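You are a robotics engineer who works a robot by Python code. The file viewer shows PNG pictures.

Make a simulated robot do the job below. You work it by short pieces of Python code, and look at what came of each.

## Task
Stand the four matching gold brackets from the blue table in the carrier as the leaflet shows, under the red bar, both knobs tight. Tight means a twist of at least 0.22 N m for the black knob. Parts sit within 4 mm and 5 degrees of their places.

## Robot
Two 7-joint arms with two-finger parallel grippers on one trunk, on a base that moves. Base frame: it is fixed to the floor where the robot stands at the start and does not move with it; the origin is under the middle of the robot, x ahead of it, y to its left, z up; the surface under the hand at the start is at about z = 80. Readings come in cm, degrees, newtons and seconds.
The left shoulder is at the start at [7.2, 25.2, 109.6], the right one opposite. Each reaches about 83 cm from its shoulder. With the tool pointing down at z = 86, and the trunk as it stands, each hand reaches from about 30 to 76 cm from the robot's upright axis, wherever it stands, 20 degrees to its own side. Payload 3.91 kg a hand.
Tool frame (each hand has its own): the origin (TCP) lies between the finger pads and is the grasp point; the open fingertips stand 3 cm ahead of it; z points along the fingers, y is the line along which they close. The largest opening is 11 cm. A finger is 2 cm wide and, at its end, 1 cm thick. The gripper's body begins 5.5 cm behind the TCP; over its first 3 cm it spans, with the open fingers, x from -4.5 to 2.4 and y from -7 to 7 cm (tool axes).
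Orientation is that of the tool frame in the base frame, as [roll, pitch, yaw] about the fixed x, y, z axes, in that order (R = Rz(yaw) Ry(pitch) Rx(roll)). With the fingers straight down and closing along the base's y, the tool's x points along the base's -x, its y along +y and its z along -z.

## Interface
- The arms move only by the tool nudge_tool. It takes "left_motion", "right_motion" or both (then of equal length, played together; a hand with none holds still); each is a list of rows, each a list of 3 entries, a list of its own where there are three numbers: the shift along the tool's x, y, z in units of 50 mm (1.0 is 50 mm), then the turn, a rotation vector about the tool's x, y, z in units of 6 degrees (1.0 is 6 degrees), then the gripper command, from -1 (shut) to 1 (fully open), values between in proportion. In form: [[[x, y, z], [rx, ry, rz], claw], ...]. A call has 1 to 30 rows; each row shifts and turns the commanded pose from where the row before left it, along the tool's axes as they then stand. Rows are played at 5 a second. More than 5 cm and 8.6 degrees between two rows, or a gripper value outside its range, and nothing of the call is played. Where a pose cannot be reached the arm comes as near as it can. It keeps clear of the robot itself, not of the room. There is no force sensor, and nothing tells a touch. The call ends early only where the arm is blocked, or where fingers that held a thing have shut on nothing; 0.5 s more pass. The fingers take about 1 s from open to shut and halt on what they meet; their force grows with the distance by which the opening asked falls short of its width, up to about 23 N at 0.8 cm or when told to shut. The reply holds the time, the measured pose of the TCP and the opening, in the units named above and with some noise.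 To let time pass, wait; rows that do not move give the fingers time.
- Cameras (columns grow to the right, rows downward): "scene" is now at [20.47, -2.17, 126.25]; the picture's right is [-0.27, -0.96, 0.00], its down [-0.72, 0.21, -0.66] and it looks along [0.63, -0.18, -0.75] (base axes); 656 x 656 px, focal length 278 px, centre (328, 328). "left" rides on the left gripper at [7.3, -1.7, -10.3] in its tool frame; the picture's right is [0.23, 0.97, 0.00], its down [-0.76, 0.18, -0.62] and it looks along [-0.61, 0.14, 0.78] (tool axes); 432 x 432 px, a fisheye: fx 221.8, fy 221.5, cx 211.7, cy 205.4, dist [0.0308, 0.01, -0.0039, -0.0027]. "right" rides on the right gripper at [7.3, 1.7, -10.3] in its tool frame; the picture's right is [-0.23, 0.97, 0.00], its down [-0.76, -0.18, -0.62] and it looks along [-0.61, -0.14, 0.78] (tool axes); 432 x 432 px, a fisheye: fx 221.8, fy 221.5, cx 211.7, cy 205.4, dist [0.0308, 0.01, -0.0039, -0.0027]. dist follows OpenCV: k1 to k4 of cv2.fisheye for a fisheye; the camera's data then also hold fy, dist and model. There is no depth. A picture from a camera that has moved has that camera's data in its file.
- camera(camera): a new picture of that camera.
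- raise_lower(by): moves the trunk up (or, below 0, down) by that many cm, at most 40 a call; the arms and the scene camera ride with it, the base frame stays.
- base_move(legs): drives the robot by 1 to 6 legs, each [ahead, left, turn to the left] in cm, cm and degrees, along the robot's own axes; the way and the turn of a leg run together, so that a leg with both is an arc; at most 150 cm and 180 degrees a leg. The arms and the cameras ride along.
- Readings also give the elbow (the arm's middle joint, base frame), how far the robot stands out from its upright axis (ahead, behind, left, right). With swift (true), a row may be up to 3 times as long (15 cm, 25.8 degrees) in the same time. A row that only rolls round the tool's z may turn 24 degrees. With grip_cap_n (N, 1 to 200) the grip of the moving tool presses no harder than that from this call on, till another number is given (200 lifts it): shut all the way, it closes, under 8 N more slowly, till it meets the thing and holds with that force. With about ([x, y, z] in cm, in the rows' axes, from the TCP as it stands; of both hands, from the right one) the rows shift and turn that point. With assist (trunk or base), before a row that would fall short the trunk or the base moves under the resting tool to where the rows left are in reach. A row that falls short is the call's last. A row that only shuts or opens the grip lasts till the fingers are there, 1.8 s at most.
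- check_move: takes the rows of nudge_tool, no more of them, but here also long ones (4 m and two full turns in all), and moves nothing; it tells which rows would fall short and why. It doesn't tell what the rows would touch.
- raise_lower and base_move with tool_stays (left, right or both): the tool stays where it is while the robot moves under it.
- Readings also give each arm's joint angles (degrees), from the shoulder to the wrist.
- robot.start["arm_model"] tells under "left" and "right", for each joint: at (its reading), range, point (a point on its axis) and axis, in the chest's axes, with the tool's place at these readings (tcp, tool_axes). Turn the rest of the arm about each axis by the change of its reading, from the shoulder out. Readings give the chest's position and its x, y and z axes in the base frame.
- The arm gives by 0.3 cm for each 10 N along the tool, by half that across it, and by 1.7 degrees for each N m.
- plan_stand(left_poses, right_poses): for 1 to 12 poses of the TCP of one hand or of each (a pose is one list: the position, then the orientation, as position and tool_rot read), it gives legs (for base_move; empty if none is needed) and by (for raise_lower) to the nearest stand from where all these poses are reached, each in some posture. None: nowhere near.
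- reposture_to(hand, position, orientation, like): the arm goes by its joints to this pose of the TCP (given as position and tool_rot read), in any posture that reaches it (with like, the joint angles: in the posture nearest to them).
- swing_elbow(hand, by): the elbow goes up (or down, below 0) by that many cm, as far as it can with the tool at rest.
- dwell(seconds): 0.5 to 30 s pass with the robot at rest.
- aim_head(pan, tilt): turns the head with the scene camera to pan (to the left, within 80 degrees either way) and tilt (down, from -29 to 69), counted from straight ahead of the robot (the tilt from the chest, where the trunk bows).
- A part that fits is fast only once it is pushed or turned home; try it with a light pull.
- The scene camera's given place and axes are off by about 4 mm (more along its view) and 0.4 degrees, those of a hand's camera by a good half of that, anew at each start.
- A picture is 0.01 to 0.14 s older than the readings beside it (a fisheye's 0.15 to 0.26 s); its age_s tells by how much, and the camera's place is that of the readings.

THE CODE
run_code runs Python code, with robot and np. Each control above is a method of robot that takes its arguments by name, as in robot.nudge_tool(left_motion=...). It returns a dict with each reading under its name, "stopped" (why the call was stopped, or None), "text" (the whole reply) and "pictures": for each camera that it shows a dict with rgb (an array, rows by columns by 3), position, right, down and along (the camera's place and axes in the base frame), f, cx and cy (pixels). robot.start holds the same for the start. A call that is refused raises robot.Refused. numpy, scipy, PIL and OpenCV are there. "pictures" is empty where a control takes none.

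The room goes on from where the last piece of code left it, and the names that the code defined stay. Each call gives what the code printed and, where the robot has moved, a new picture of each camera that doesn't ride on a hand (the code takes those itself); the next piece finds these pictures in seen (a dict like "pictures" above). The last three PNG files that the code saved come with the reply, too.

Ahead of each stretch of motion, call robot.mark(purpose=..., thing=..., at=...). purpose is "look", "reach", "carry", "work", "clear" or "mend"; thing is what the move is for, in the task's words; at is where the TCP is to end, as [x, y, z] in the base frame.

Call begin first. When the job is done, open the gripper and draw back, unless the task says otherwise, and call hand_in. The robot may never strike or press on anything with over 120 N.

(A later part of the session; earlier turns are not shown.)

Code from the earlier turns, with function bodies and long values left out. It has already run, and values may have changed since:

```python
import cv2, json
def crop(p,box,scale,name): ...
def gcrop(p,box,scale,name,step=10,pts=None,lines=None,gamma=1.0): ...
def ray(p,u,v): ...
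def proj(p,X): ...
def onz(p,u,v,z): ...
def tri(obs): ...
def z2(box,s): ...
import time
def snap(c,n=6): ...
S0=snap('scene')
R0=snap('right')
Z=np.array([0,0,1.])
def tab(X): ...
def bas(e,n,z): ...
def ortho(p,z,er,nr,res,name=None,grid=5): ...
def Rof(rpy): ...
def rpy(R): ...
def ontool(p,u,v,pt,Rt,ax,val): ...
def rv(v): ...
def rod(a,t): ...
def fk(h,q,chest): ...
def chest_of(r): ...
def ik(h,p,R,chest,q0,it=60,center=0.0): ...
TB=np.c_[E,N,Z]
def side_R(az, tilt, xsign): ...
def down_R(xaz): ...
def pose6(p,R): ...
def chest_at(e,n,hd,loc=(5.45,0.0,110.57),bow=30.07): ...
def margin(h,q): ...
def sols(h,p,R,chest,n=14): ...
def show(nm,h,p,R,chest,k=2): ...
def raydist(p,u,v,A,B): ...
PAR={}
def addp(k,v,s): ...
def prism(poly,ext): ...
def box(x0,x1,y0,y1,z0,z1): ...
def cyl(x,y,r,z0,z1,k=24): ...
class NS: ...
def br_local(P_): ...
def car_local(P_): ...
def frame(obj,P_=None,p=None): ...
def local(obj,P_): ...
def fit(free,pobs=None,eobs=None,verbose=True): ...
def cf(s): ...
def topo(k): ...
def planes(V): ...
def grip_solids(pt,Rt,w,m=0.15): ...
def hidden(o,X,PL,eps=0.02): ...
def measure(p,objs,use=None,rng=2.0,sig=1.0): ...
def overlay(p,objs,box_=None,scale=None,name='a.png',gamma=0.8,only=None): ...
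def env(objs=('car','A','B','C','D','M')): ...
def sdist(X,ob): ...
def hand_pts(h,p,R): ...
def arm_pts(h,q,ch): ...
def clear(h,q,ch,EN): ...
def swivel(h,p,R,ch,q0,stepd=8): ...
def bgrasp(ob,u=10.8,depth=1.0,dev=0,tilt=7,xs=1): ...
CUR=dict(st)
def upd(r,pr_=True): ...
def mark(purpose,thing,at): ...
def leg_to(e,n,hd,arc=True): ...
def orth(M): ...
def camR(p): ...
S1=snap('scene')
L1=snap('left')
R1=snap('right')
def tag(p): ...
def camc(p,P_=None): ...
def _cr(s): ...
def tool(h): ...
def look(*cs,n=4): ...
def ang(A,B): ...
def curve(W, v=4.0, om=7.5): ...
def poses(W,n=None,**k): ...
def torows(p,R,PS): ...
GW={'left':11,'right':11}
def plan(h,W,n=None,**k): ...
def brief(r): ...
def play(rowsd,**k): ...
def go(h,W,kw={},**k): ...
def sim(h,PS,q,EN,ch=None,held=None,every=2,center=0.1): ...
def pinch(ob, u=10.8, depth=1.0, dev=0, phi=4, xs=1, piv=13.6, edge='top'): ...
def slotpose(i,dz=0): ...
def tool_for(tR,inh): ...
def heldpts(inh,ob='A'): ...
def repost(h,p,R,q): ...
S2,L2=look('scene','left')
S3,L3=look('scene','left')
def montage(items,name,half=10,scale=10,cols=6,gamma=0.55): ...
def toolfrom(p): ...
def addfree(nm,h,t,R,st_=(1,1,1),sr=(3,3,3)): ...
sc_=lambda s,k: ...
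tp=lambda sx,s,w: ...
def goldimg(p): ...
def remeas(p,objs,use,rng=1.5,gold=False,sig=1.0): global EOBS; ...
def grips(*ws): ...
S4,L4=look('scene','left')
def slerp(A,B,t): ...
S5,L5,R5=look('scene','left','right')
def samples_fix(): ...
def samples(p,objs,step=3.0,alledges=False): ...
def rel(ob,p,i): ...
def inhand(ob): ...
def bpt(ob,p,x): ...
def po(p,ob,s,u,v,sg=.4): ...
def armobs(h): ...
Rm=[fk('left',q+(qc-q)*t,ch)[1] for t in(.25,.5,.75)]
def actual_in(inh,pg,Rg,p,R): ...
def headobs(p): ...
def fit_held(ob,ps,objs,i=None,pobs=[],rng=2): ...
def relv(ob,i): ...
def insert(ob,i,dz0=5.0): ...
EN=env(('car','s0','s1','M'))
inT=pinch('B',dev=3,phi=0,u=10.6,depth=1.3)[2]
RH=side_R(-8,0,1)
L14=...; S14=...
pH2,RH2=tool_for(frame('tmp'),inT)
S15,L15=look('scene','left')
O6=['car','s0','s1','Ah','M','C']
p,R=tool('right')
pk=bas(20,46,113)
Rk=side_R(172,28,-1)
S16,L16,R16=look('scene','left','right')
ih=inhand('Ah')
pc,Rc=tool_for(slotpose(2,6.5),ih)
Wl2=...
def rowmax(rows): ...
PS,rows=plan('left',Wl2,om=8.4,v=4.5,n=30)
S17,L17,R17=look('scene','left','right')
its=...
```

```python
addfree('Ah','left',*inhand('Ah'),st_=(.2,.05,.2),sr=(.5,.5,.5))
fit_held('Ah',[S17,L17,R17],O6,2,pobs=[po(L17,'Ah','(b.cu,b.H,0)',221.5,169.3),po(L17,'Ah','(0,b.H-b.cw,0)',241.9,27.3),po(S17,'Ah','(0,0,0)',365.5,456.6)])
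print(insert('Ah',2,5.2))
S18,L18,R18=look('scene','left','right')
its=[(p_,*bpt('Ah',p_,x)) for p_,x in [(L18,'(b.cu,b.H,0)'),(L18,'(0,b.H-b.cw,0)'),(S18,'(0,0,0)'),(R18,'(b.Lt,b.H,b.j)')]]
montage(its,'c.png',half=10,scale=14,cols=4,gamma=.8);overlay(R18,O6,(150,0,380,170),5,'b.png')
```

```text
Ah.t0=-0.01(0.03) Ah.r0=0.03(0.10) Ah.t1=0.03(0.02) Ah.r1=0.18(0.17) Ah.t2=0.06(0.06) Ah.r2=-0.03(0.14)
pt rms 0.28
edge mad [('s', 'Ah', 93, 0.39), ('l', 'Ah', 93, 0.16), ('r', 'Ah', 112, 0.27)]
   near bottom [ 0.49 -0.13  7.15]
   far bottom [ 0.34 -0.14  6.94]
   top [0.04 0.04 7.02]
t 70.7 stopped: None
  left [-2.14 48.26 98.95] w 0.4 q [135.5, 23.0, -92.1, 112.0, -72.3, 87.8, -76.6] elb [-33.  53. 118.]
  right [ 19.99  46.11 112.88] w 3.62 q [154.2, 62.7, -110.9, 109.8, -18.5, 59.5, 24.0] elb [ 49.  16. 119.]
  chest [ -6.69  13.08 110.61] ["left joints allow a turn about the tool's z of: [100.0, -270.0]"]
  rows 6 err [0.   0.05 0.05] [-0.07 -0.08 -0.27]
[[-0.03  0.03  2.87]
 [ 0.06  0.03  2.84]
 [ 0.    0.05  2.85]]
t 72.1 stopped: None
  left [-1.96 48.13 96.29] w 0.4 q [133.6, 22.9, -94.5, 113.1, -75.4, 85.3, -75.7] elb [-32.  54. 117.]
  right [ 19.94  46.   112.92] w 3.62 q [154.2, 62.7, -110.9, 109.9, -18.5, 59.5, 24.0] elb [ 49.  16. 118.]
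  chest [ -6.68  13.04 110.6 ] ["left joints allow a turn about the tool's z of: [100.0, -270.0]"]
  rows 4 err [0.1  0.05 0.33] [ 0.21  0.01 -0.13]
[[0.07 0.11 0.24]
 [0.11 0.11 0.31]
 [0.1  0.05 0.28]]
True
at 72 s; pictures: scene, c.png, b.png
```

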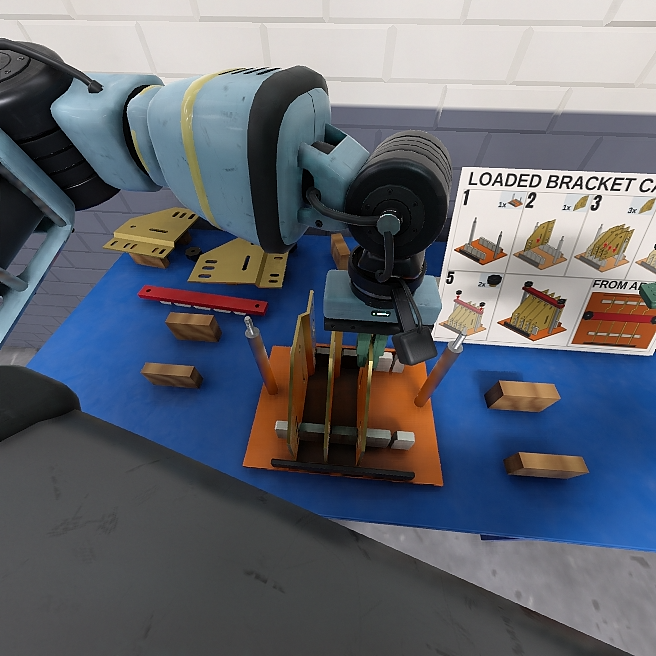

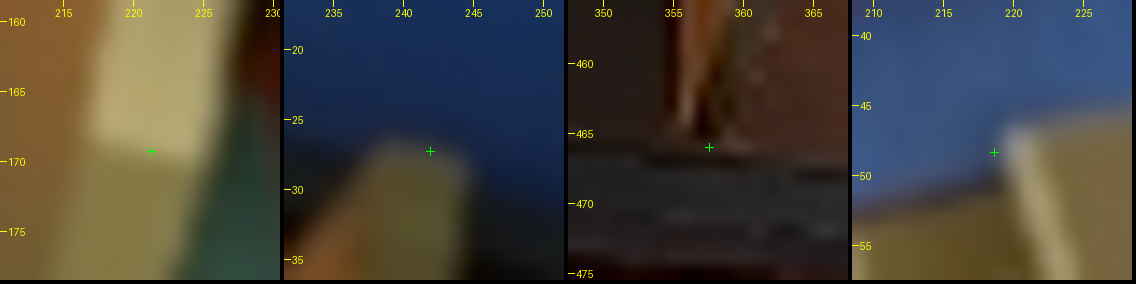

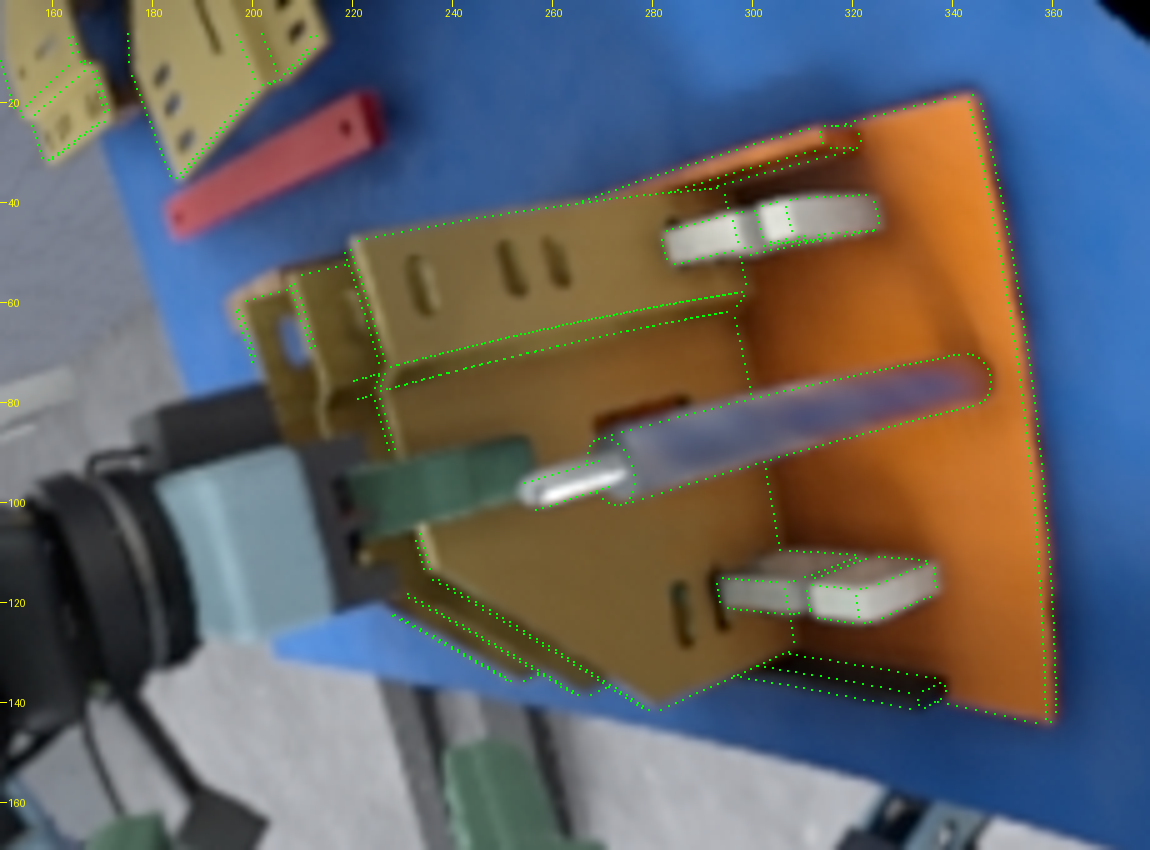

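```python
gcrop(R18,(250,120,432,300),5,'a.png',gamma=.6)
gcrop(L18,(140,0,400,90),5,'b.png',gamma=.6)
gcrop(R0,(130,0,290,50),8,'c.png',gamma=.6)
print(tab(onz(camc(S0),180,521,0)),tab(onz(camc(S0),468,514,0)))
addfree('s2',None,*slotpose(2),st_=(.15,.1,.1),sr=(1,.3,.3))
for dev in(0,10,20):
    pC,RC,inC=pinch('C',dev=dev,phi=4,u=10.6,depth=1.3,piv=14.8)
    r=robot.plan_stand(left_poses=[pose6(pC,RC)]);print(dev,r['legs'],r['by'])
    if r['legs']:
        x,y,a=CUR['robot x, y, heading'];print(tab(np.array([x,y,0])+rv([0,0,np.radians(a)])@np.r_[r['legs'][0][:2],0]))
for e,n in[(-44,82),(-20,89),(-30,95),(-55,90)]:
    r=robot.plan_stand(left_poses=[pose6(bas(e,n,85),down_R(-90))]);print(e,n,r['legs'],r['by'])
    if r['legs']: print(tab(np.array([x,y,0])+rv([0,0,np.radians(a)])@np.r_[r['legs'][0][:2],0]))
```

```text
[-58.64  34.76   0.  ] [49.88 36.86  0.  ]
0 [[15.0, 90.0, 0.0]] 0.0
[-91.22  45.34   0.  ]
10 [[15.0, 90.0, 0.0]] 0.0
[-91.22  45.34   0.  ]
20 [[15.0, 90.0, 0.0]] 0.0
[-91.22  45.34   0.  ]
-44 82 [[15.0, 0.0, 0.0]] 0.0
[-4.21 22.35  0.  ]
-20 89 [[7.5, 0.0, 0.0], [0.0, 0.0, -30.0]] 0.0
[-6.12 15.1   0.  ]
-30 95 [[15.0, 15.0, 0.0], [0.0, 0.0, -15.0]] 10.0
[-18.71  26.18   0.  ]
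-55 90 [[15.0, 15.0, 0.0], [0.0, 0.0, -15.0]] 10.0
[-18.71  26.18   0.  ]
at 72 s; pictures: scene, a.png, b.png, c.png
```

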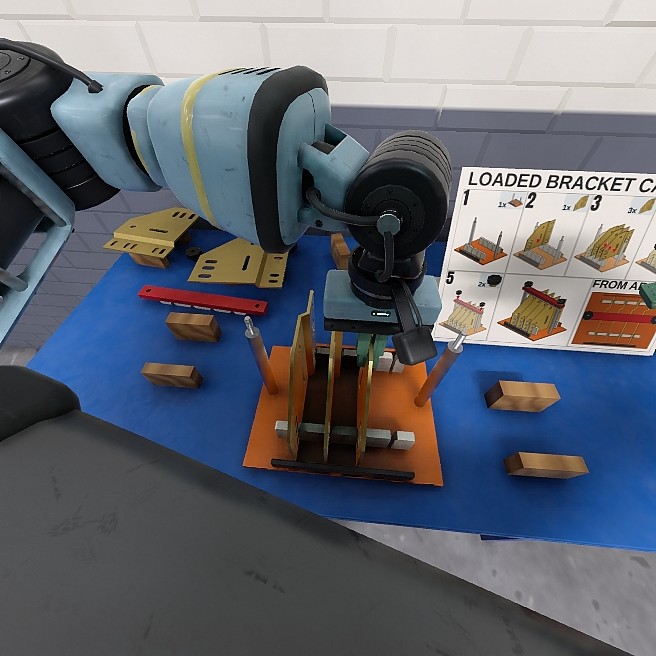

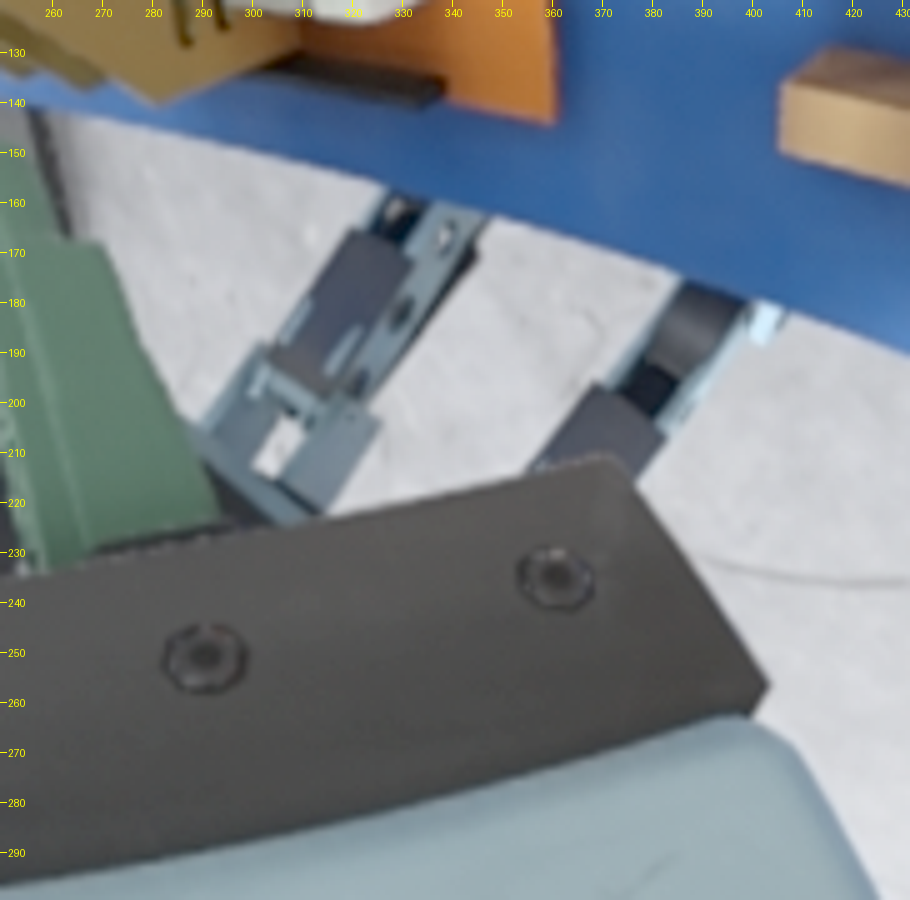

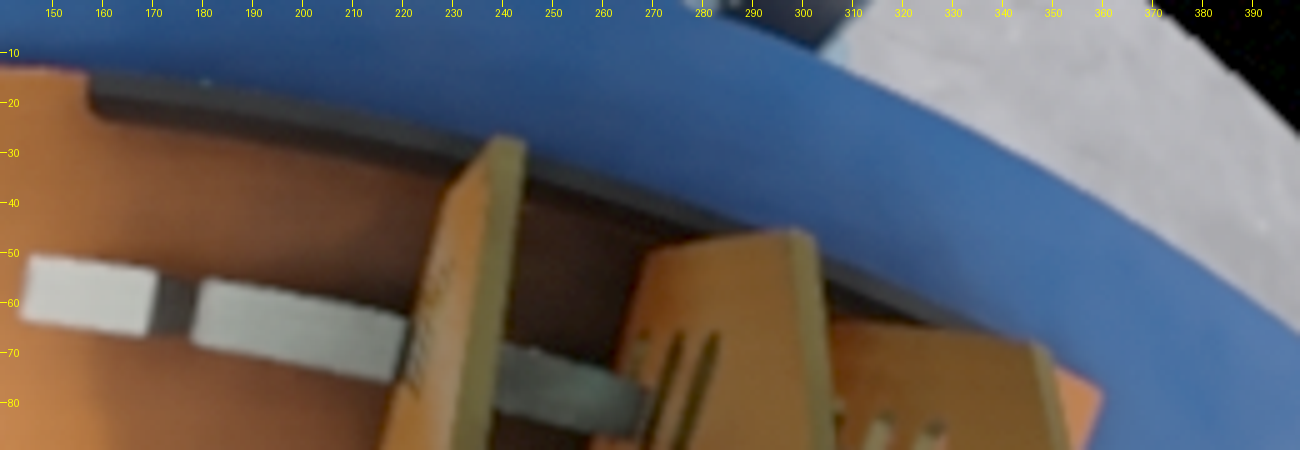

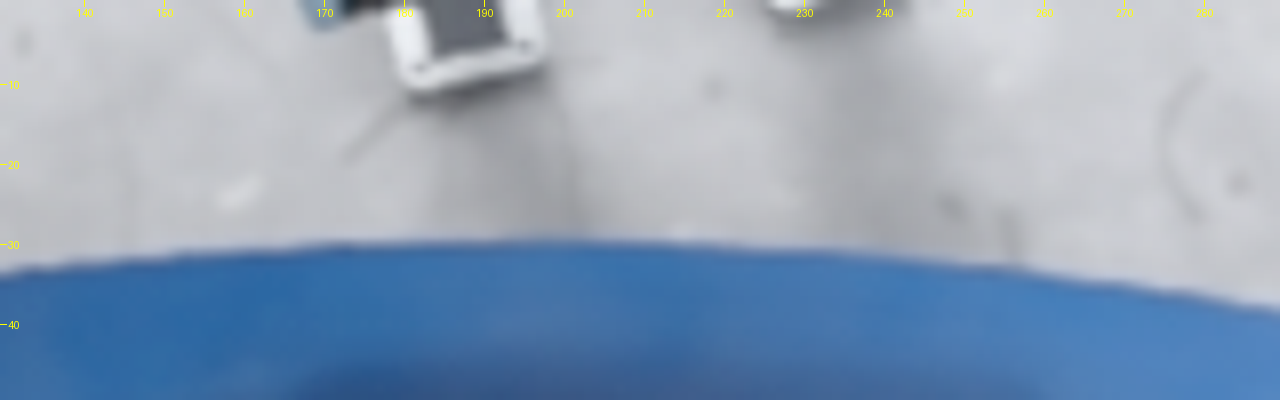

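```python
EN=env(('car','s0','s1','s2','M'))
for stand in[(-38,19,-20),(-40,19,-25)]:
  chC=chest_at(*stand)
  for dev in(12,18):
    pC,RC,inC=pinch('C',dev=dev,phi=4,u=10.6,depth=1.3,piv=14.8);azC=PAR['C.a']+90+dev;hC=bas(np.cos(np.radians(azC)),np.sin(np.radians(azC)),0)
    for pp in(pC,pC-6*hC):
        q,e,ps=ik('left',pp,RC,chC,[105,60,-105,50,10,78,-27]);print(stand,dev,q.round(),round(e,2),tab(ps[3]).round(),clear('left',q,chC,EN))
print('knee',tri([(camc(R18),402,184),(camc(R1),168,5)]),tab(tri([(camc(R18),402,184),(camc(R1),168,5)])[0]))
montage([(S0,173,258.5),(S1,192.5,251.5),(L5,302,247),(S0,267,248),(S1,291,243),(L2,180,5),(L1,202,225),(R1,377,186)],'a.png',half=14,scale=10,cols=4,gamma=.5)
print(tab(tri([(camc(S0),173,258.7),(camc(S1),192.5,251.5)])[0]),tab(onz(camc(S1),192.5,251.5,82.5)),tab(onz(camc(S1),290.5,242,82.5)))
```

```text
(-38, 19, -20) 12 [ 100.   64. -104.   53.   15.   79.  -31.] 0.0 [-81.  59. 103.] {'car': 39.4, 's0': 45.0, 's1': 49.5, 's2': 53.9, 'M': 28.6, 'leaf': 75.6, 'table': 3.1, 'wall': 1.1}
(-38, 19, -20) 12 [  98.   63. -104.   41.   16.   91.  -30.] 0.0 [-81.  59. 102.] {'car': 39.4, 's0': 45.0, 's1': 49.5, 's2': 53.9, 'M': 34.4, 'leaf': 75.6, 'table': 8.9, 'wall': 1.4}
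(-38, 19, -20) 18 [  99.   68. -103.   61.   17.   71.  -33.] 0.0 [-82.  58. 104.] {'car': 39.4, 's0': 45.0, 's1': 49.5, 's2': 53.9, 'M': 28.0, 'leaf': 75.6, 'table': 2.6, 'wall': 2.3}
(-38, 19, -20) 18 [  98.   70. -103.   54.   17.   80.  -33.] 0.0 [-83.  57. 104.] {'car': 39.4, 's0': 45.0, 's1': 49.5, 's2': 53.9, 'M': 33.7, 'leaf': 75.6, 'table': 8.3, 'wall': 3.3}
(-40, 19, -25) 12 [  99.   72. -104.   61.   17.   76.  -34.] 0.0 [-83.  60. 104.] {'car': 39.4, 's0': 45.2, 's1': 49.7, 's2': 54.1, 'M': 28.6, 'leaf': 75.5, 'table': 3.1, 'wall': 1.1}
(-40, 19, -25) 12 [  96.   73. -105.   51.   18.   86.  -33.] 0.0 [-83.  59. 104.] {'car': 39.4, 's0': 45.2, 's1': 49.7, 's2': 54.1, 'M': 34.4, 'leaf': 75.5, 'table': 8.9, 'wall': 1.4}
(-40, 19, -25) 18 [  98.   76. -103.   68.   20.   68.  -37.] 0.0 [-84.  59. 105.] {'car': 39.4, 's0': 45.2, 's1': 49.7, 's2': 54.1, 'M': 28.0, 'leaf': 75.5, 'table': 2.6, 'wall': 2.3}
(-40, 19, -25) 18 [  96.   78. -105.   61.   20.   77.  -36.] 0.0 [-85.  57. 105.] {'car': 39.4, 's0': 45.2, 's1': 49.7, 's2': 54.1, 'M': 33.7, 'leaf': 75.5, 'table': 8.3, 'wall': 3.3}
knee (array([ 17.37, -17.19,  60.97]), [array([-2.8, -6.5]), array([-6.7, -1.8])]) [11.81 21.39 60.97]
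[-42.03  79.6   84.82] [-44.   82.5  82.5] [-20.39  88.58  82.5 ]
at 72 s; pictures: a.png
```

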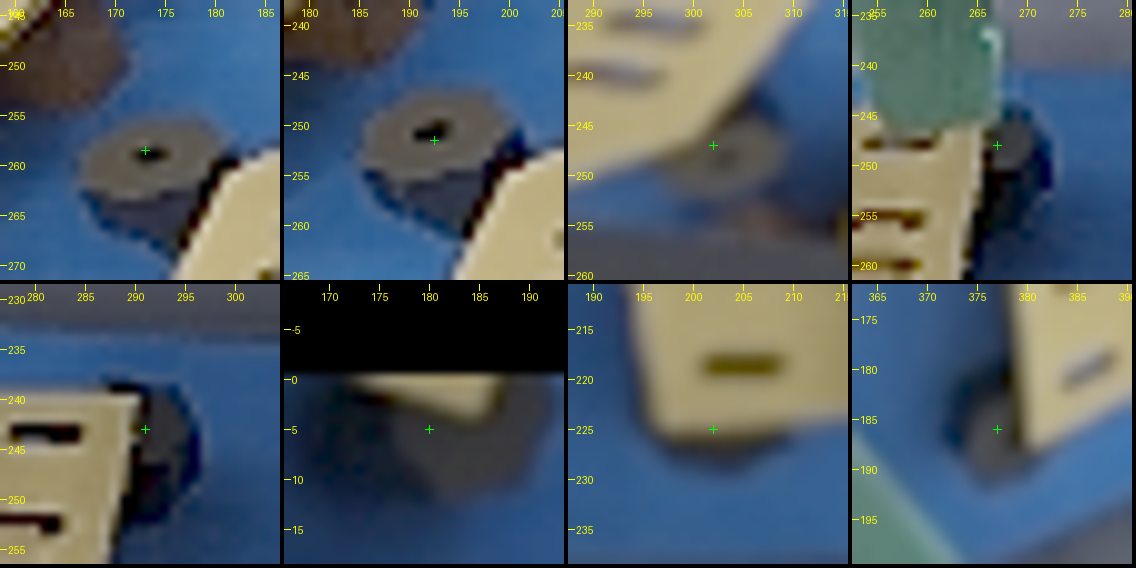

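```python
def paint(p,u,v,d):
    s=np.arange(-12,12.1,.25);g=cv2.remap(p['rgb'].astype(np.float32).mean(2),(u+d[0]*s).astype(np.float32)[None],(v+d[1]*s).astype(np.float32)[None],cv2.INTER_LINEAR)[0]
    i=abs(g[8:]-g[:-8]).argmax()+4;return u+d[0]*s[i],v+d[1]*s[i]
A_=[];b_=[]
for p,u,v,d in[(S0,100,123,(0,1)),(S0,520,122,(0,1)),(S1,330,104,(0,1)),(S1,60,98,(0,1)),(L2,330,90,(1,0)),(L2,300,160,(1,0)),(L3,360,220,(1,0)),(L3,400,150,(1,0)),(L4,340,200,(1,0))]:
    u,v=paint(p,u,v,d);q=camc(p);r_=tab(ray(q,u,v));o=tab(q['position']);n_=np.array([-r_[2],r_[1]]);n_/=np.linalg.norm(n_);A_.append(n_);b_.append(n_@o[1:])
x=np.linalg.lstsq(A_,b_,rcond=None)[0];print(x,np.array(A_)@x-b_)
```

```text
[ 97.68 108.78] [ 0.08  0.07  0.11 -0.01 -0.15 -0.15 -0.02  0.02  0.04]
at 72 s; pictures: none, as the robot has not moved
```

```python
pl,Rl=tool('left');pe=bas(-9,51,108)
mark('clear','gold bracket',pe)
GW['left']=2.2
PS,rows=plan('left',[(pl+Z*6,Rl,2.2,.8),(pe,slerp(Rl,Rm[2],.5),4)])
r=play({'left':grips(2.2)+rows})
pC,RC,inC=pinch('C',dev=20,phi=3,u=10.4,depth=1.3,piv=14.8);azC=PAR['C.a']+110;hC=bas(np.cos(np.radians(azC)),np.sin(np.radians(azC)),0)
mark('reach','gold bracket',pC)
r=upd(robot.base_move(legs=[leg_to(-38,18.5,-20)]),False);brief(r);print(tab(r['robot x, y, heading'][:2]+[0]),r['robot x, y, heading'][2]+15.8)
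time.sleep(.8)
S19,L19,R19=look('scene','left','right')
O7=['car','s0','s1','s2','M','C']
overlay(S19,O7,(130,200,656,560),2.5,'a.png');overlay(L19,O7,(0,0,432,300),3,'b.png');overlay(R19,O7,(0,0,432,300),3,'c.png')
```

```text
t 74.7 stopped: None
  left [ -9.02  50.74 107.78] w 4.01 q [138.7, 35.7, -85.8, 104.1, -51.6, 98.0, -75.6] elb [-40.  52. 119.]
  right [ 19.97  45.99 112.9 ] w 3.62 q [154.2, 62.7, -110.9, 109.9, -18.5, 59.5, 24.0] elb [ 49.  16. 119.]
  chest [ -6.66  13.04 110.62] ["left joints allow a turn about the tool's z of: [100.0, -270.0]"]
t 82.0 stopped: stopped in leg 1: the robot was blocked (the scanner: something stands in the base's way); the commanded pose is now the measured one
  left [-32.04  59.9  107.79] w 4.01 q [138.8, 35.6, -85.8, 104.1, -51.7, 98.0, -75.6] elb [-63.  64. 119.]
  right [ -3.43  52.8  112.91] w 3.62 q [154.2, 62.7, -110.9, 109.9, -18.5, 59.5, 24.0] elb [ 23.  20. 119.]
  chest [-32.74  22.29 110.5 ] ["stopped in leg 1: the robot was blocked (the scanner: something stands in the base's way); the commanded pose is now the measured one"]
[-34.29  16.99   0.  ] -19.499999999999996
at 82 s; pictures: scene, a.png, b.png, c.png
```

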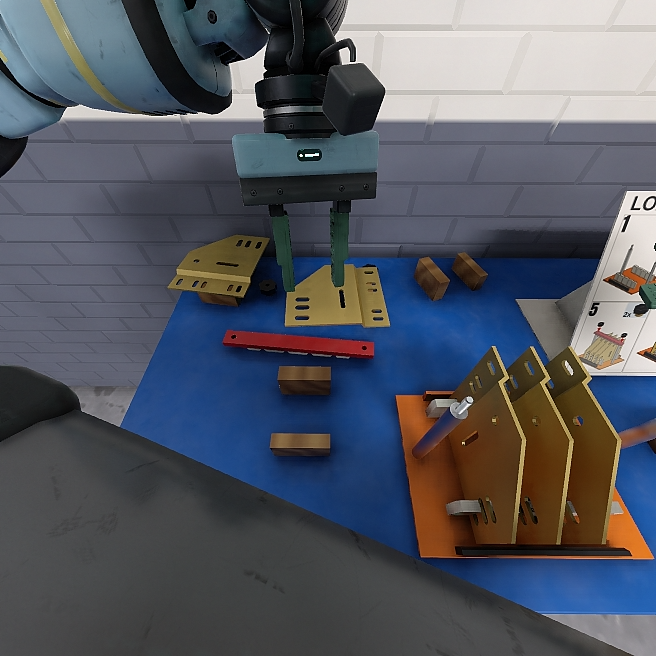

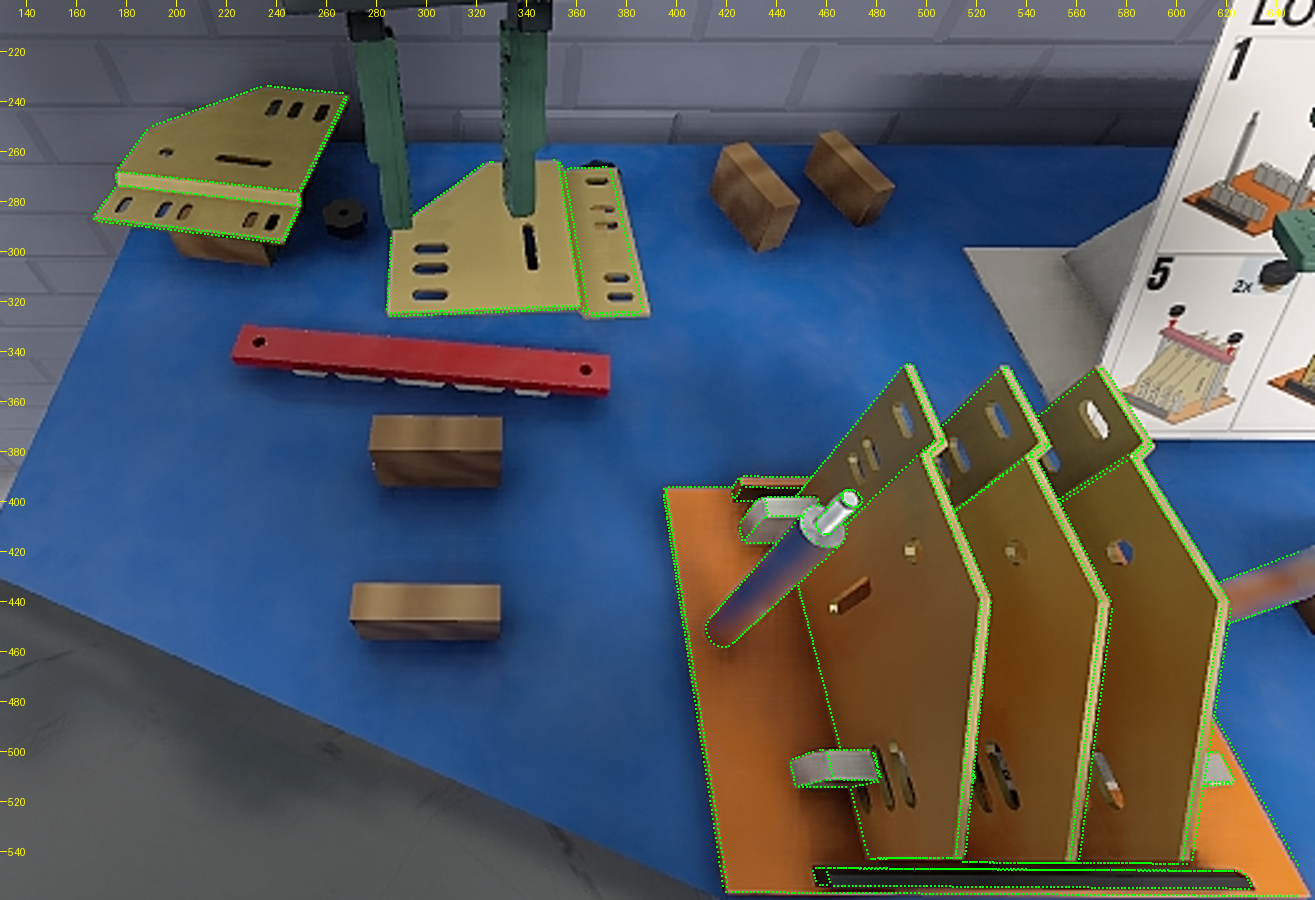

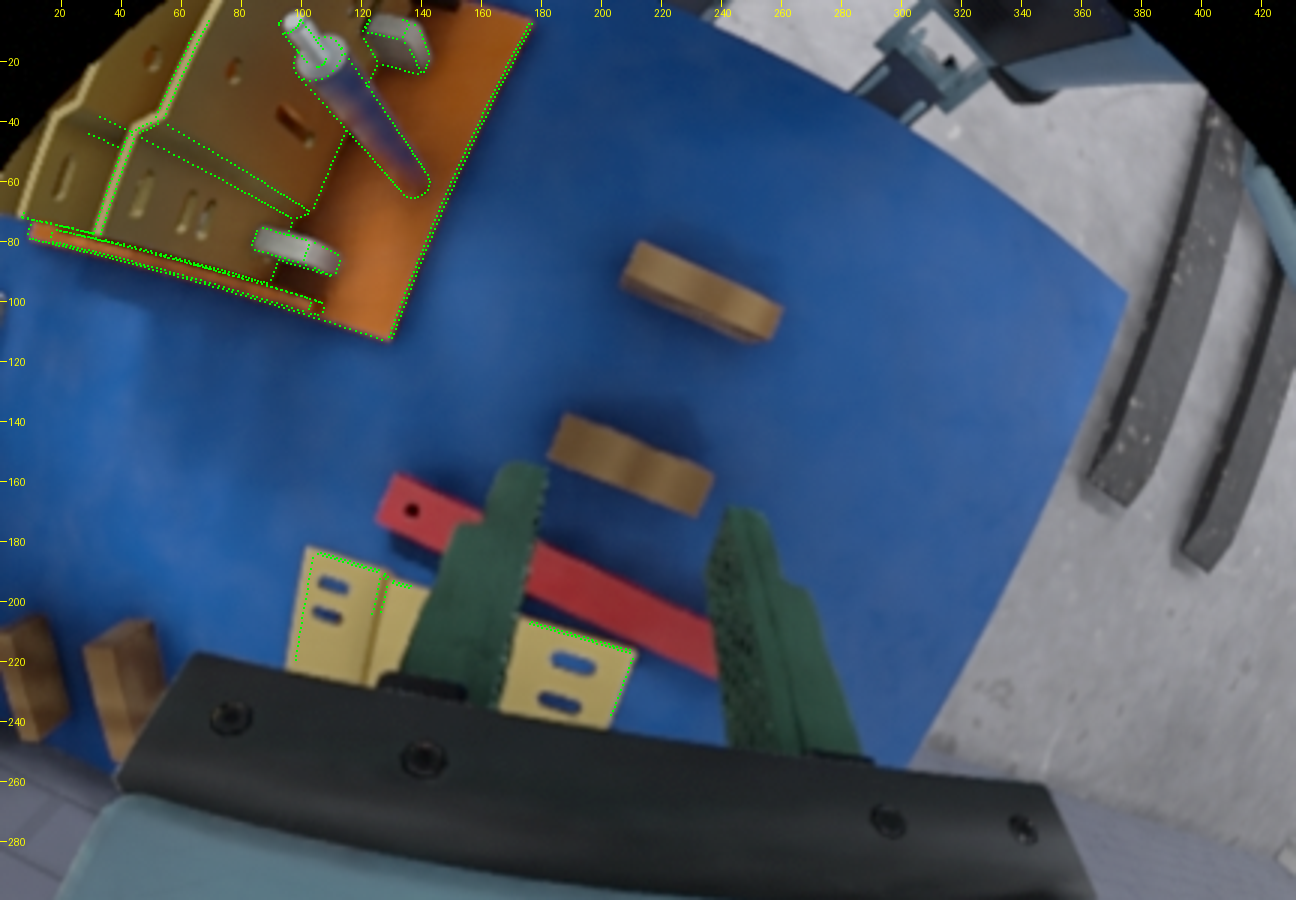

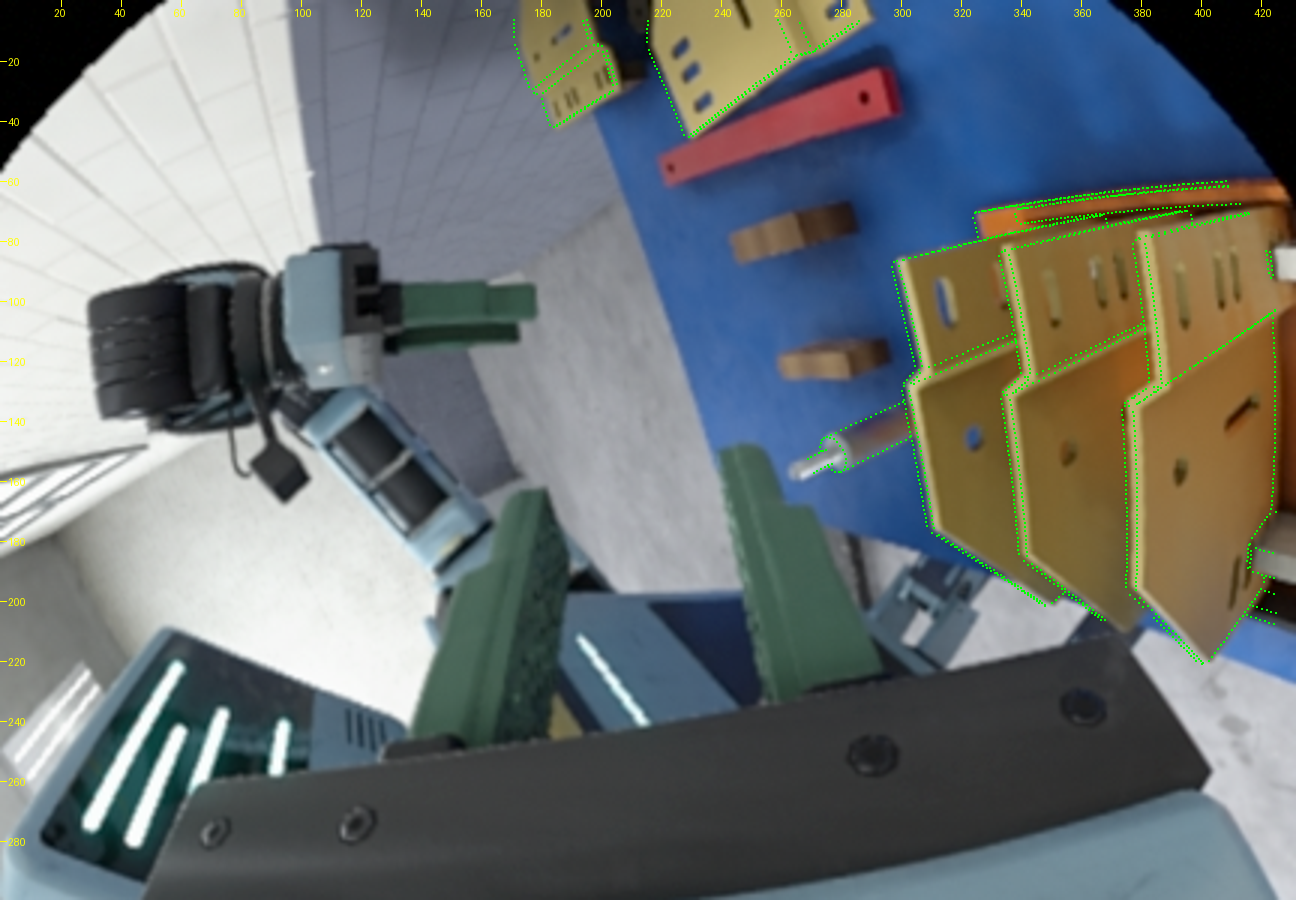

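```python
for it in range(2):
    remeas(S19,O7,['C'],2);fit(['C.'],verbose=False)
print([round(PAR['C.'+k],2) for k in'ena'])
pC,RC,inC=pinch('C',dev=20,phi=3,u=10.4,depth=1.3,piv=14.8);azC=PAR['C.a']+110;hC=bas(np.cos(np.radians(azC)),np.sin(np.radians(azC)),0)
ch=chest_of(CUR);EN=env(('car','s0','s1','s2','M','C'));EN['head']=headobs(S19);EN['other']=armobs('right');EN['wall']=([planes(box(-200,200,97.4,110,0,250)@TB.T)],EN['wall'][1])
ql=np.array(CUR['left_joint angles']);qc,e,ps=ik('left',pC-6*hC,RC,ch,[108,60,-115,45,20,85,-35]);print(qc,e)
Rq=[fk('left',ql+(qc-ql)*t,ch) for t in(.25,.5,.75)];print([tab(x[0]) for x in Rq])
WC=[(bas(-42,67,104),Rq[0][1],4),(bas(-53,74,100),Rq[1][1],4),(bas(-64,80,94),Rq[2][1],4),(pC-6.3*hC+Z*.1,side_R(azC,5,1),4)]
PS,rows=plan('left',WC+[(pC,RC,4,.6)]);print(len(rows),robot.check_move(left_motion=rows[:30])['text'])
fing=np.array([[x,y,z] for x in(-1,1) for y in(-3,-2,2,3) for z in(3,0,-3)],float)
q=sim('left',PS,ql,EN,center=.02,held=fing)
```

```text
[np.float64(-44.98), np.float64(95.5), np.float64(-98.72)]
[  99.85   62.86 -114.28   36.9    27.52   90.28  -32.81] 0.001114410361754295
[array([-34.62,  65.87, 103.88]), array([-39.99,  74.07,  98.77]), array([-50.83,  82.1 ,  92.04])]
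26 every row is in reach
0 [-33.   60.6 107.5] [138.  37. -86. 103. -50.  98. -75.] e0.0 elb [-64.  64. 118.] {} held car 16.7
2 [-35.9  62.8 106.3] [134.  43. -88.  99. -44. 100. -73.] e0.0 elb [-67.  63. 116.] {} held M 17.9
4 [-39.2  65.1 105.1] [131.  48. -89.  94. -38. 102. -70.] e0.0 elb [-69.  63. 114.] {} held M 16.0
6 [-42.7  67.5 103.7] [127.  53. -91.  88. -32. 103. -67.] e0.0 elb [-72.  62. 112.] {} held M 14.4
8 [-46.3  69.9 102.5] [124.  57. -92.  82. -27. 106. -63.] e0.0 elb [-74.  61. 111.] {} held M 14.0
10 [-50.   72.2 101.2] [120.  60. -93.  74. -21. 108. -59.] e0.0 elb [-75.  60. 109.] {'wall': 5.7} held C 13.7
12 [-54.   74.6  99.6] [116.  63. -94.  67. -15. 109. -54.] e0.0 elb [-76.  59. 108.] {'wall': 4.7} held C 11.6
14 [-58.5  76.6  97.6] [111.  65. -94.  58.  -9. 110. -49.] e0.0 elb [-78.  58. 107.] {'wall': 4.9} held C 9.5
16 [-62.6  78.7  95.3] [105.  65. -94.  49.  -3. 111. -44.] e0.0 elb [-78.  57. 105.] {'C': 5.9, 'wall': 4.5} held C 7.1
18 [-64.9  81.3  92.6] [100.  64. -93.  40.   2. 107. -37.] e0.0 elb [-77.  57. 103.] {'wall': 3.3} held C 4.2
20 [-66.4  83.9  89.6] [ 95.  64. -91.  37.   6.  99. -31.] e0.0 elb [-78.  57. 102.] {'wall': 2.9} held C 0.8
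22 [-67.6  86.3  86.6] [ 90.  65. -90.  39.  10.  87. -26.] e0.0 elb [-78.  56. 101.] {'wall': 3.1} held C 2.0
24 [-62.9  87.3  86.5] [ 90.  64. -87.  46.  10.  79. -27.] e0.0 elb [-78.  56. 101.] {'C': 4.2, 'table': 3.5, 'wall': 2.1} held C 1.1
25 [-61.5  87.5  86.5] [ 90.  64. -87.  48.  10.  77. -28.] e0.0 elb [-78.  56. 101.] {'C': 3.0, 'table': 2.2, 'wall': 1.9} held C 1.1
at 82 s; pictures: scene
```

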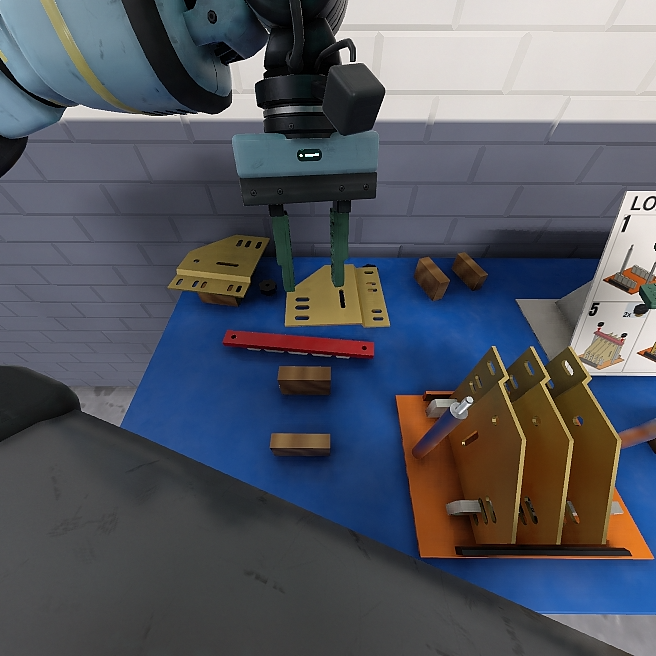

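```python
WC=[(bas(-42,67,104),Rq[0][1],4),(bas(-54,73.5,100),Rq[1][1],4),(bas(-66,79,94.5),slerp(Rq[2][1],side_R(azC+6,5,1),.35),4),(pC-6.8*hC+bas(0,-.6,.1),side_R(azC+4,4,1),4)]
PS,rows=plan('left',WC+[(pC,RC,4,.6)]);c=robot.check_move(left_motion=rows[:30])['text'];print(len(rows),c)
dd=[sdist(fing@R.T+p,EN['C']).min().round(1) for p,R,w in PS];print(np.array(dd))
q=sim('left',PS[14:],qc,EN,center=.02,held=fing)
if c.startswith('every') and min(dd[:-3])>1.7:
    r=go('left',WC);time.sleep(.8)
    S20,L20=look('scene','left');overlay(L20,O7,(0,0,432,300),3,'b.png')
```

```text
27 every row is in reach
[28.6 27.4 26.3 25.  23.3 21.4 19.6 17.8 16.2 14.9 13.8 13.  12.1 11.4 10.8 10.2  9.6  8.8  7.9  6.6  4.8  2.2  1.4  1.8  1.3  1.1  1.1]
0 [-58.5  75.1  98.5] [ 123.   67. -111.   65.   -5.  107.  -53.] e0.0 elb [-79.  57. 109.] {} held C 10.8
2 [-62.1  76.1  97.4] [ 118.   72. -108.   63.   -0.  104.  -46.] e0.0 elb [-81.  55. 108.] {} held C 9.6
4 [-65.   77.5  95.8] [ 112.   76. -106.   61.    4.   99.  -39.] e0.0 elb [-82.  53. 107.] {} held C 7.9
6 [-66.5  80.3  93.1] [ 106.   76. -104.   58.   10.   91.  -34.] e0.0 elb [-82.  53. 106.] {} held C 4.8
8 [-67.7  84.2  88.4] [  98.   72. -102.   51.   17.   84.  -32.] e0.0 elb [-81.  54. 104.] {'wall': 5.1} held C 1.4
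10 [-65.1  86.5  86.5] [ 95.  68. -99.  49.  18.  78. -31.] e0.0 elb [-79.  55. 103.] {'C': 5.8, 'table': 5.4, 'wall': 3.6} held C 1.3
12 [-61.5  87.5  86.5] [ 95.  64. -97.  48.  16.  78. -30.] e0.0 elb [-78.  57. 102.] {'C': 3.0, 'table': 2.2, 'wall': 1.9} held C 1.1
at 82 s; pictures: scene
```

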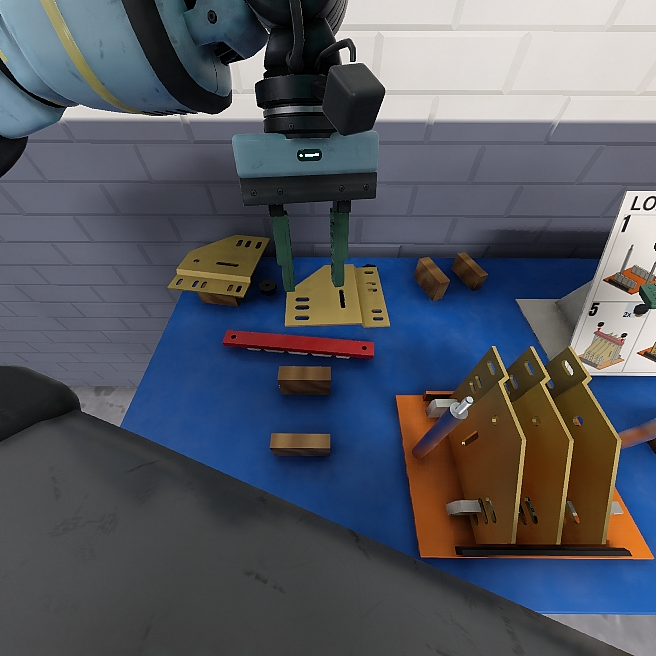

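```python
WC[2]=(bas(-67.3,79.5,94.5),WC[2][1],4);WC[3]=(pC-7.5*hC+bas(0,-.3,.1),side_R(azC+4,4,1),4)
PS,rows=plan('left',WC);c=robot.check_move(left_motion=rows[:30])['text'];print(len(rows),c)
dd=[sdist(fing@R.T+p,EN['C']).min().round(1) for p,R,w in PS];print(np.array(dd))
if c.startswith('every') and min(dd)>1.7:
    r=go('left',WC);time.sleep(.8)
    S20,L20=look('scene','left');overlay(L20,O7,(0,0,432,300),3,'b.png')
```

```text
24 every row is in reach
[28.6 27.4 26.3 25.  23.3 21.4 19.5 17.8 16.2 14.9 13.8 12.9 12.1 11.4 10.8 10.2  9.5  8.7  7.7  6.5  4.8  2.8  2.2  3. ]
t 87.2 stopped: None
  left [-69.    85.67  86.49] w 4.01 q [94.0, 68.4, -100.9, 43.2, 19.6, 84.0, -30.3] elb [-80.  55. 103.]
  right [ -3.42  52.81 112.91] w 3.62 q [154.2, 62.7, -110.9, 109.9, -18.5, 59.4, 24.0] elb [ 23.  20. 119.]
  chest [-32.74  22.29 110.53] ["left joints allow a turn about the tool's z of: [140.0, -210.0]"]
  rows 24 err [0.06 0.   0.04] [ 0.11  0.   -0.23]
at 87 s; pictures: scene, b.png
```

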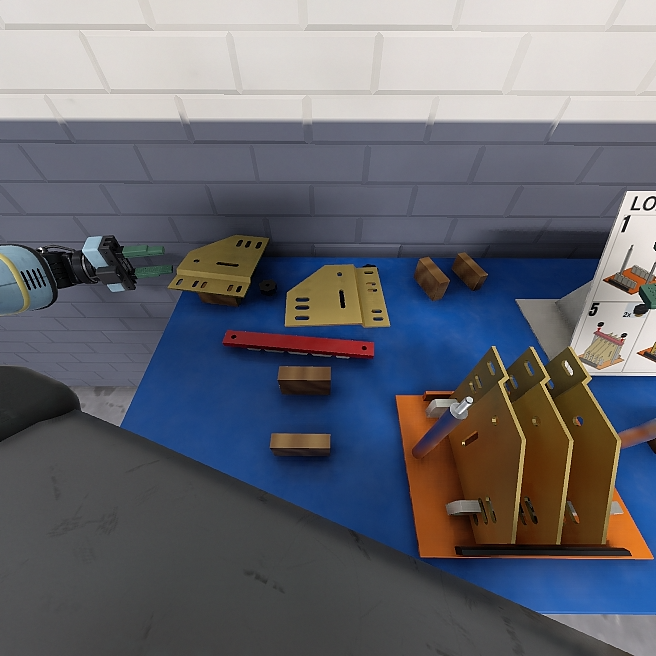

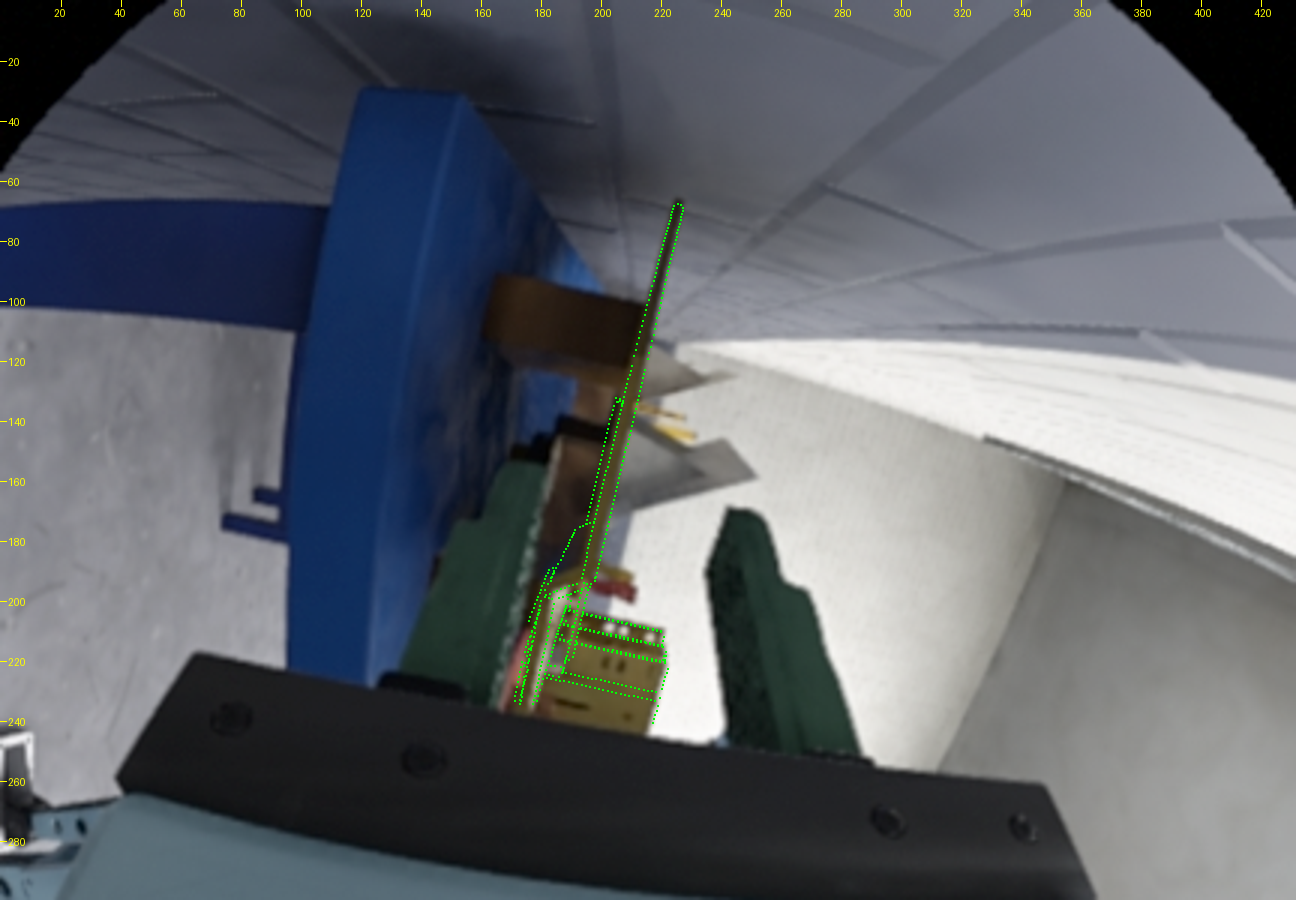

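```python
PS,rows=plan('left',[(pC-3.5*hC,side_R(azC+.5,3.3,1),4,.6),(pC,RC,4,.6)])
r=play({'left':rows+grips(1.8,0)});time.sleep(.8)
S21,L21=look('scene','left');p,R=S21['tool']['left'];print(tab(p-pC),ang(R,RC))
addfree('Ch','left',*actual_in(inC,pC,RC,p,R),st_=(.3,.05,.3),sr=(.5,1,.5))
O8=['car','s0','s1','s2','M','Ch']
overlay(L21,O8,(120,0,320,260),4,'b.png')
ih=inhand('Ch')
def plateR(az,tilt,ih):
    # tool orientation for the held plate pointing (top edge to long edge) along az, tipped down by tilt, its length level
    Q=side_R(az,tilt,1);return np.c_[-Q[:,0],-Q[:,2],-Q[:,1]]@ih[1].T
EN.pop('C');azp=PAR['C.a']+90
WC2=[(pC+bas(0,-2.5,4),RC,0,.7),(bas(-55,75,100),plateR(azp-2,25,ih),0),(bas(-45,66,110),plateR(-45,72,ih),0),(bas(-36,61,116),plateR(-110,90,ih),0),(bas(-29,59,119),plateR(-184,90,ih),0)]
PS,rows=plan('left',WC2,om=8.4);print(len(rows),rowmax(rows),robot.check_move(left_motion=rows[:30])['text'])
q=sim('left',PS,CUR['left_joint angles'],EN,center=.02,held=heldpts(ih))
```

```text
t 89.8 stopped: None
  left [-61.66  87.61  86.5 ] w 0.4 q [97.5, 62.9, -102.8, 46.3, 19.6, 78.9, -31.5] elb [-77.  57. 103.]
  right [ -3.43  52.82 112.91] w 3.62 q [154.1, 62.7, -111.0, 109.9, -18.5, 59.4, 23.9] elb [ 23.  20. 119.]
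  chest [-32.74  22.34 110.67] ["left joints allow a turn about the tool's z of: [150.0, -210.0]"]
[0.18 0.1  0.02] 0.2717999477516852
31 (np.float64(3.895551085959495), np.float64(8.180798745234682)) every row is in reach
0 [-61.6  86.8  87.9] [  99.   67. -101.   53.   18.   76.  -31.] e0.0 elb [-79.  56. 103.] {'table': 3.1, 'wall': 2.6} held wall 1.4
2 [-60.5  82.9  92.8] [105.  79. -99.  75.  10.  64. -26.] e0.0 elb [-83.  51. 107.] {} held wall 5.4
4 [-57.1  77.7  97.5] [113.  90. -95.  99. -14.  49.  -7.] e0.0 elb [-86.  46. 109.] {} held M 7.9
6 [-53.3  73.1 102. ] [117.  93. -84. 113. -41.  49.  20.] e0.0 elb [-87.  45. 110.] {} held M 8.1
8 [-50.6  70.4 105. ] [120.  88. -76. 119. -56.  61.  32.] e0.0 elb [-86.  47. 110.] {} held M 8.3
10 [-48.2  68.3 107.3] [125.  80. -71. 120. -63.  75.  36.] e0.0 elb [-84.  51. 111.] {} held M 8.6
12 [-45.4  66.3 109.6] [129.  70. -68. 120. -66.  87.  35.] e0.0 elb [-80.  55. 113.] {} held M 9.5
14 [-42.5  64.4 111.9] [132.  62. -67. 119. -64.  93.  28.] e0.0 elb [-77.  58. 115.] {} held M 11.4
16 [-40.4  63.1 113.4] [134.  56. -66. 117. -62.  96.  16.] e0.0 elb [-74.  60. 116.] {} held M 13.5
18 [-38.5  62.1 114.6] [135.  51. -65. 114. -61.  98.   3.] e0.0 elb [-72.  61. 117.] {} held M 15.6
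20 [-36.6  61.2 115.7] [136.  47. -65. 111. -59.  99. -11.] e0.0 elb [-69.  62. 118.] {} held car 13.1
22 [-34.5  60.4 116.8] [136.  42. -64. 107. -57. 101. -25.] e0.0 elb [-67.  63. 118.] {} held car 10.5
24 [-32.7  59.8 117.6] [137.  37. -65. 102. -54. 104. -39.] e0.0 elb [-64.  63. 119.] {} held car 9.2
26 [-31.2  59.4 118.3] [138.  31. -67.  97. -51. 108. -54.] e0.0 elb [-61.  64. 120.] {'head': 4.8} held car 9.4
28 [-29.9  59.1 118.8] [140.  26. -69.  91. -49. 112. -70.] e0.0 elb [-58.  64. 121.] {'head': 3.8} held car 10.9
30 [-29.  59. 119.] [143.  23. -74.  86. -46. 114. -84.] e0.0 elb [-56.  63. 123.] {'head': 3.3} held car 12.5
at 90 s; pictures: scene, b.png
```

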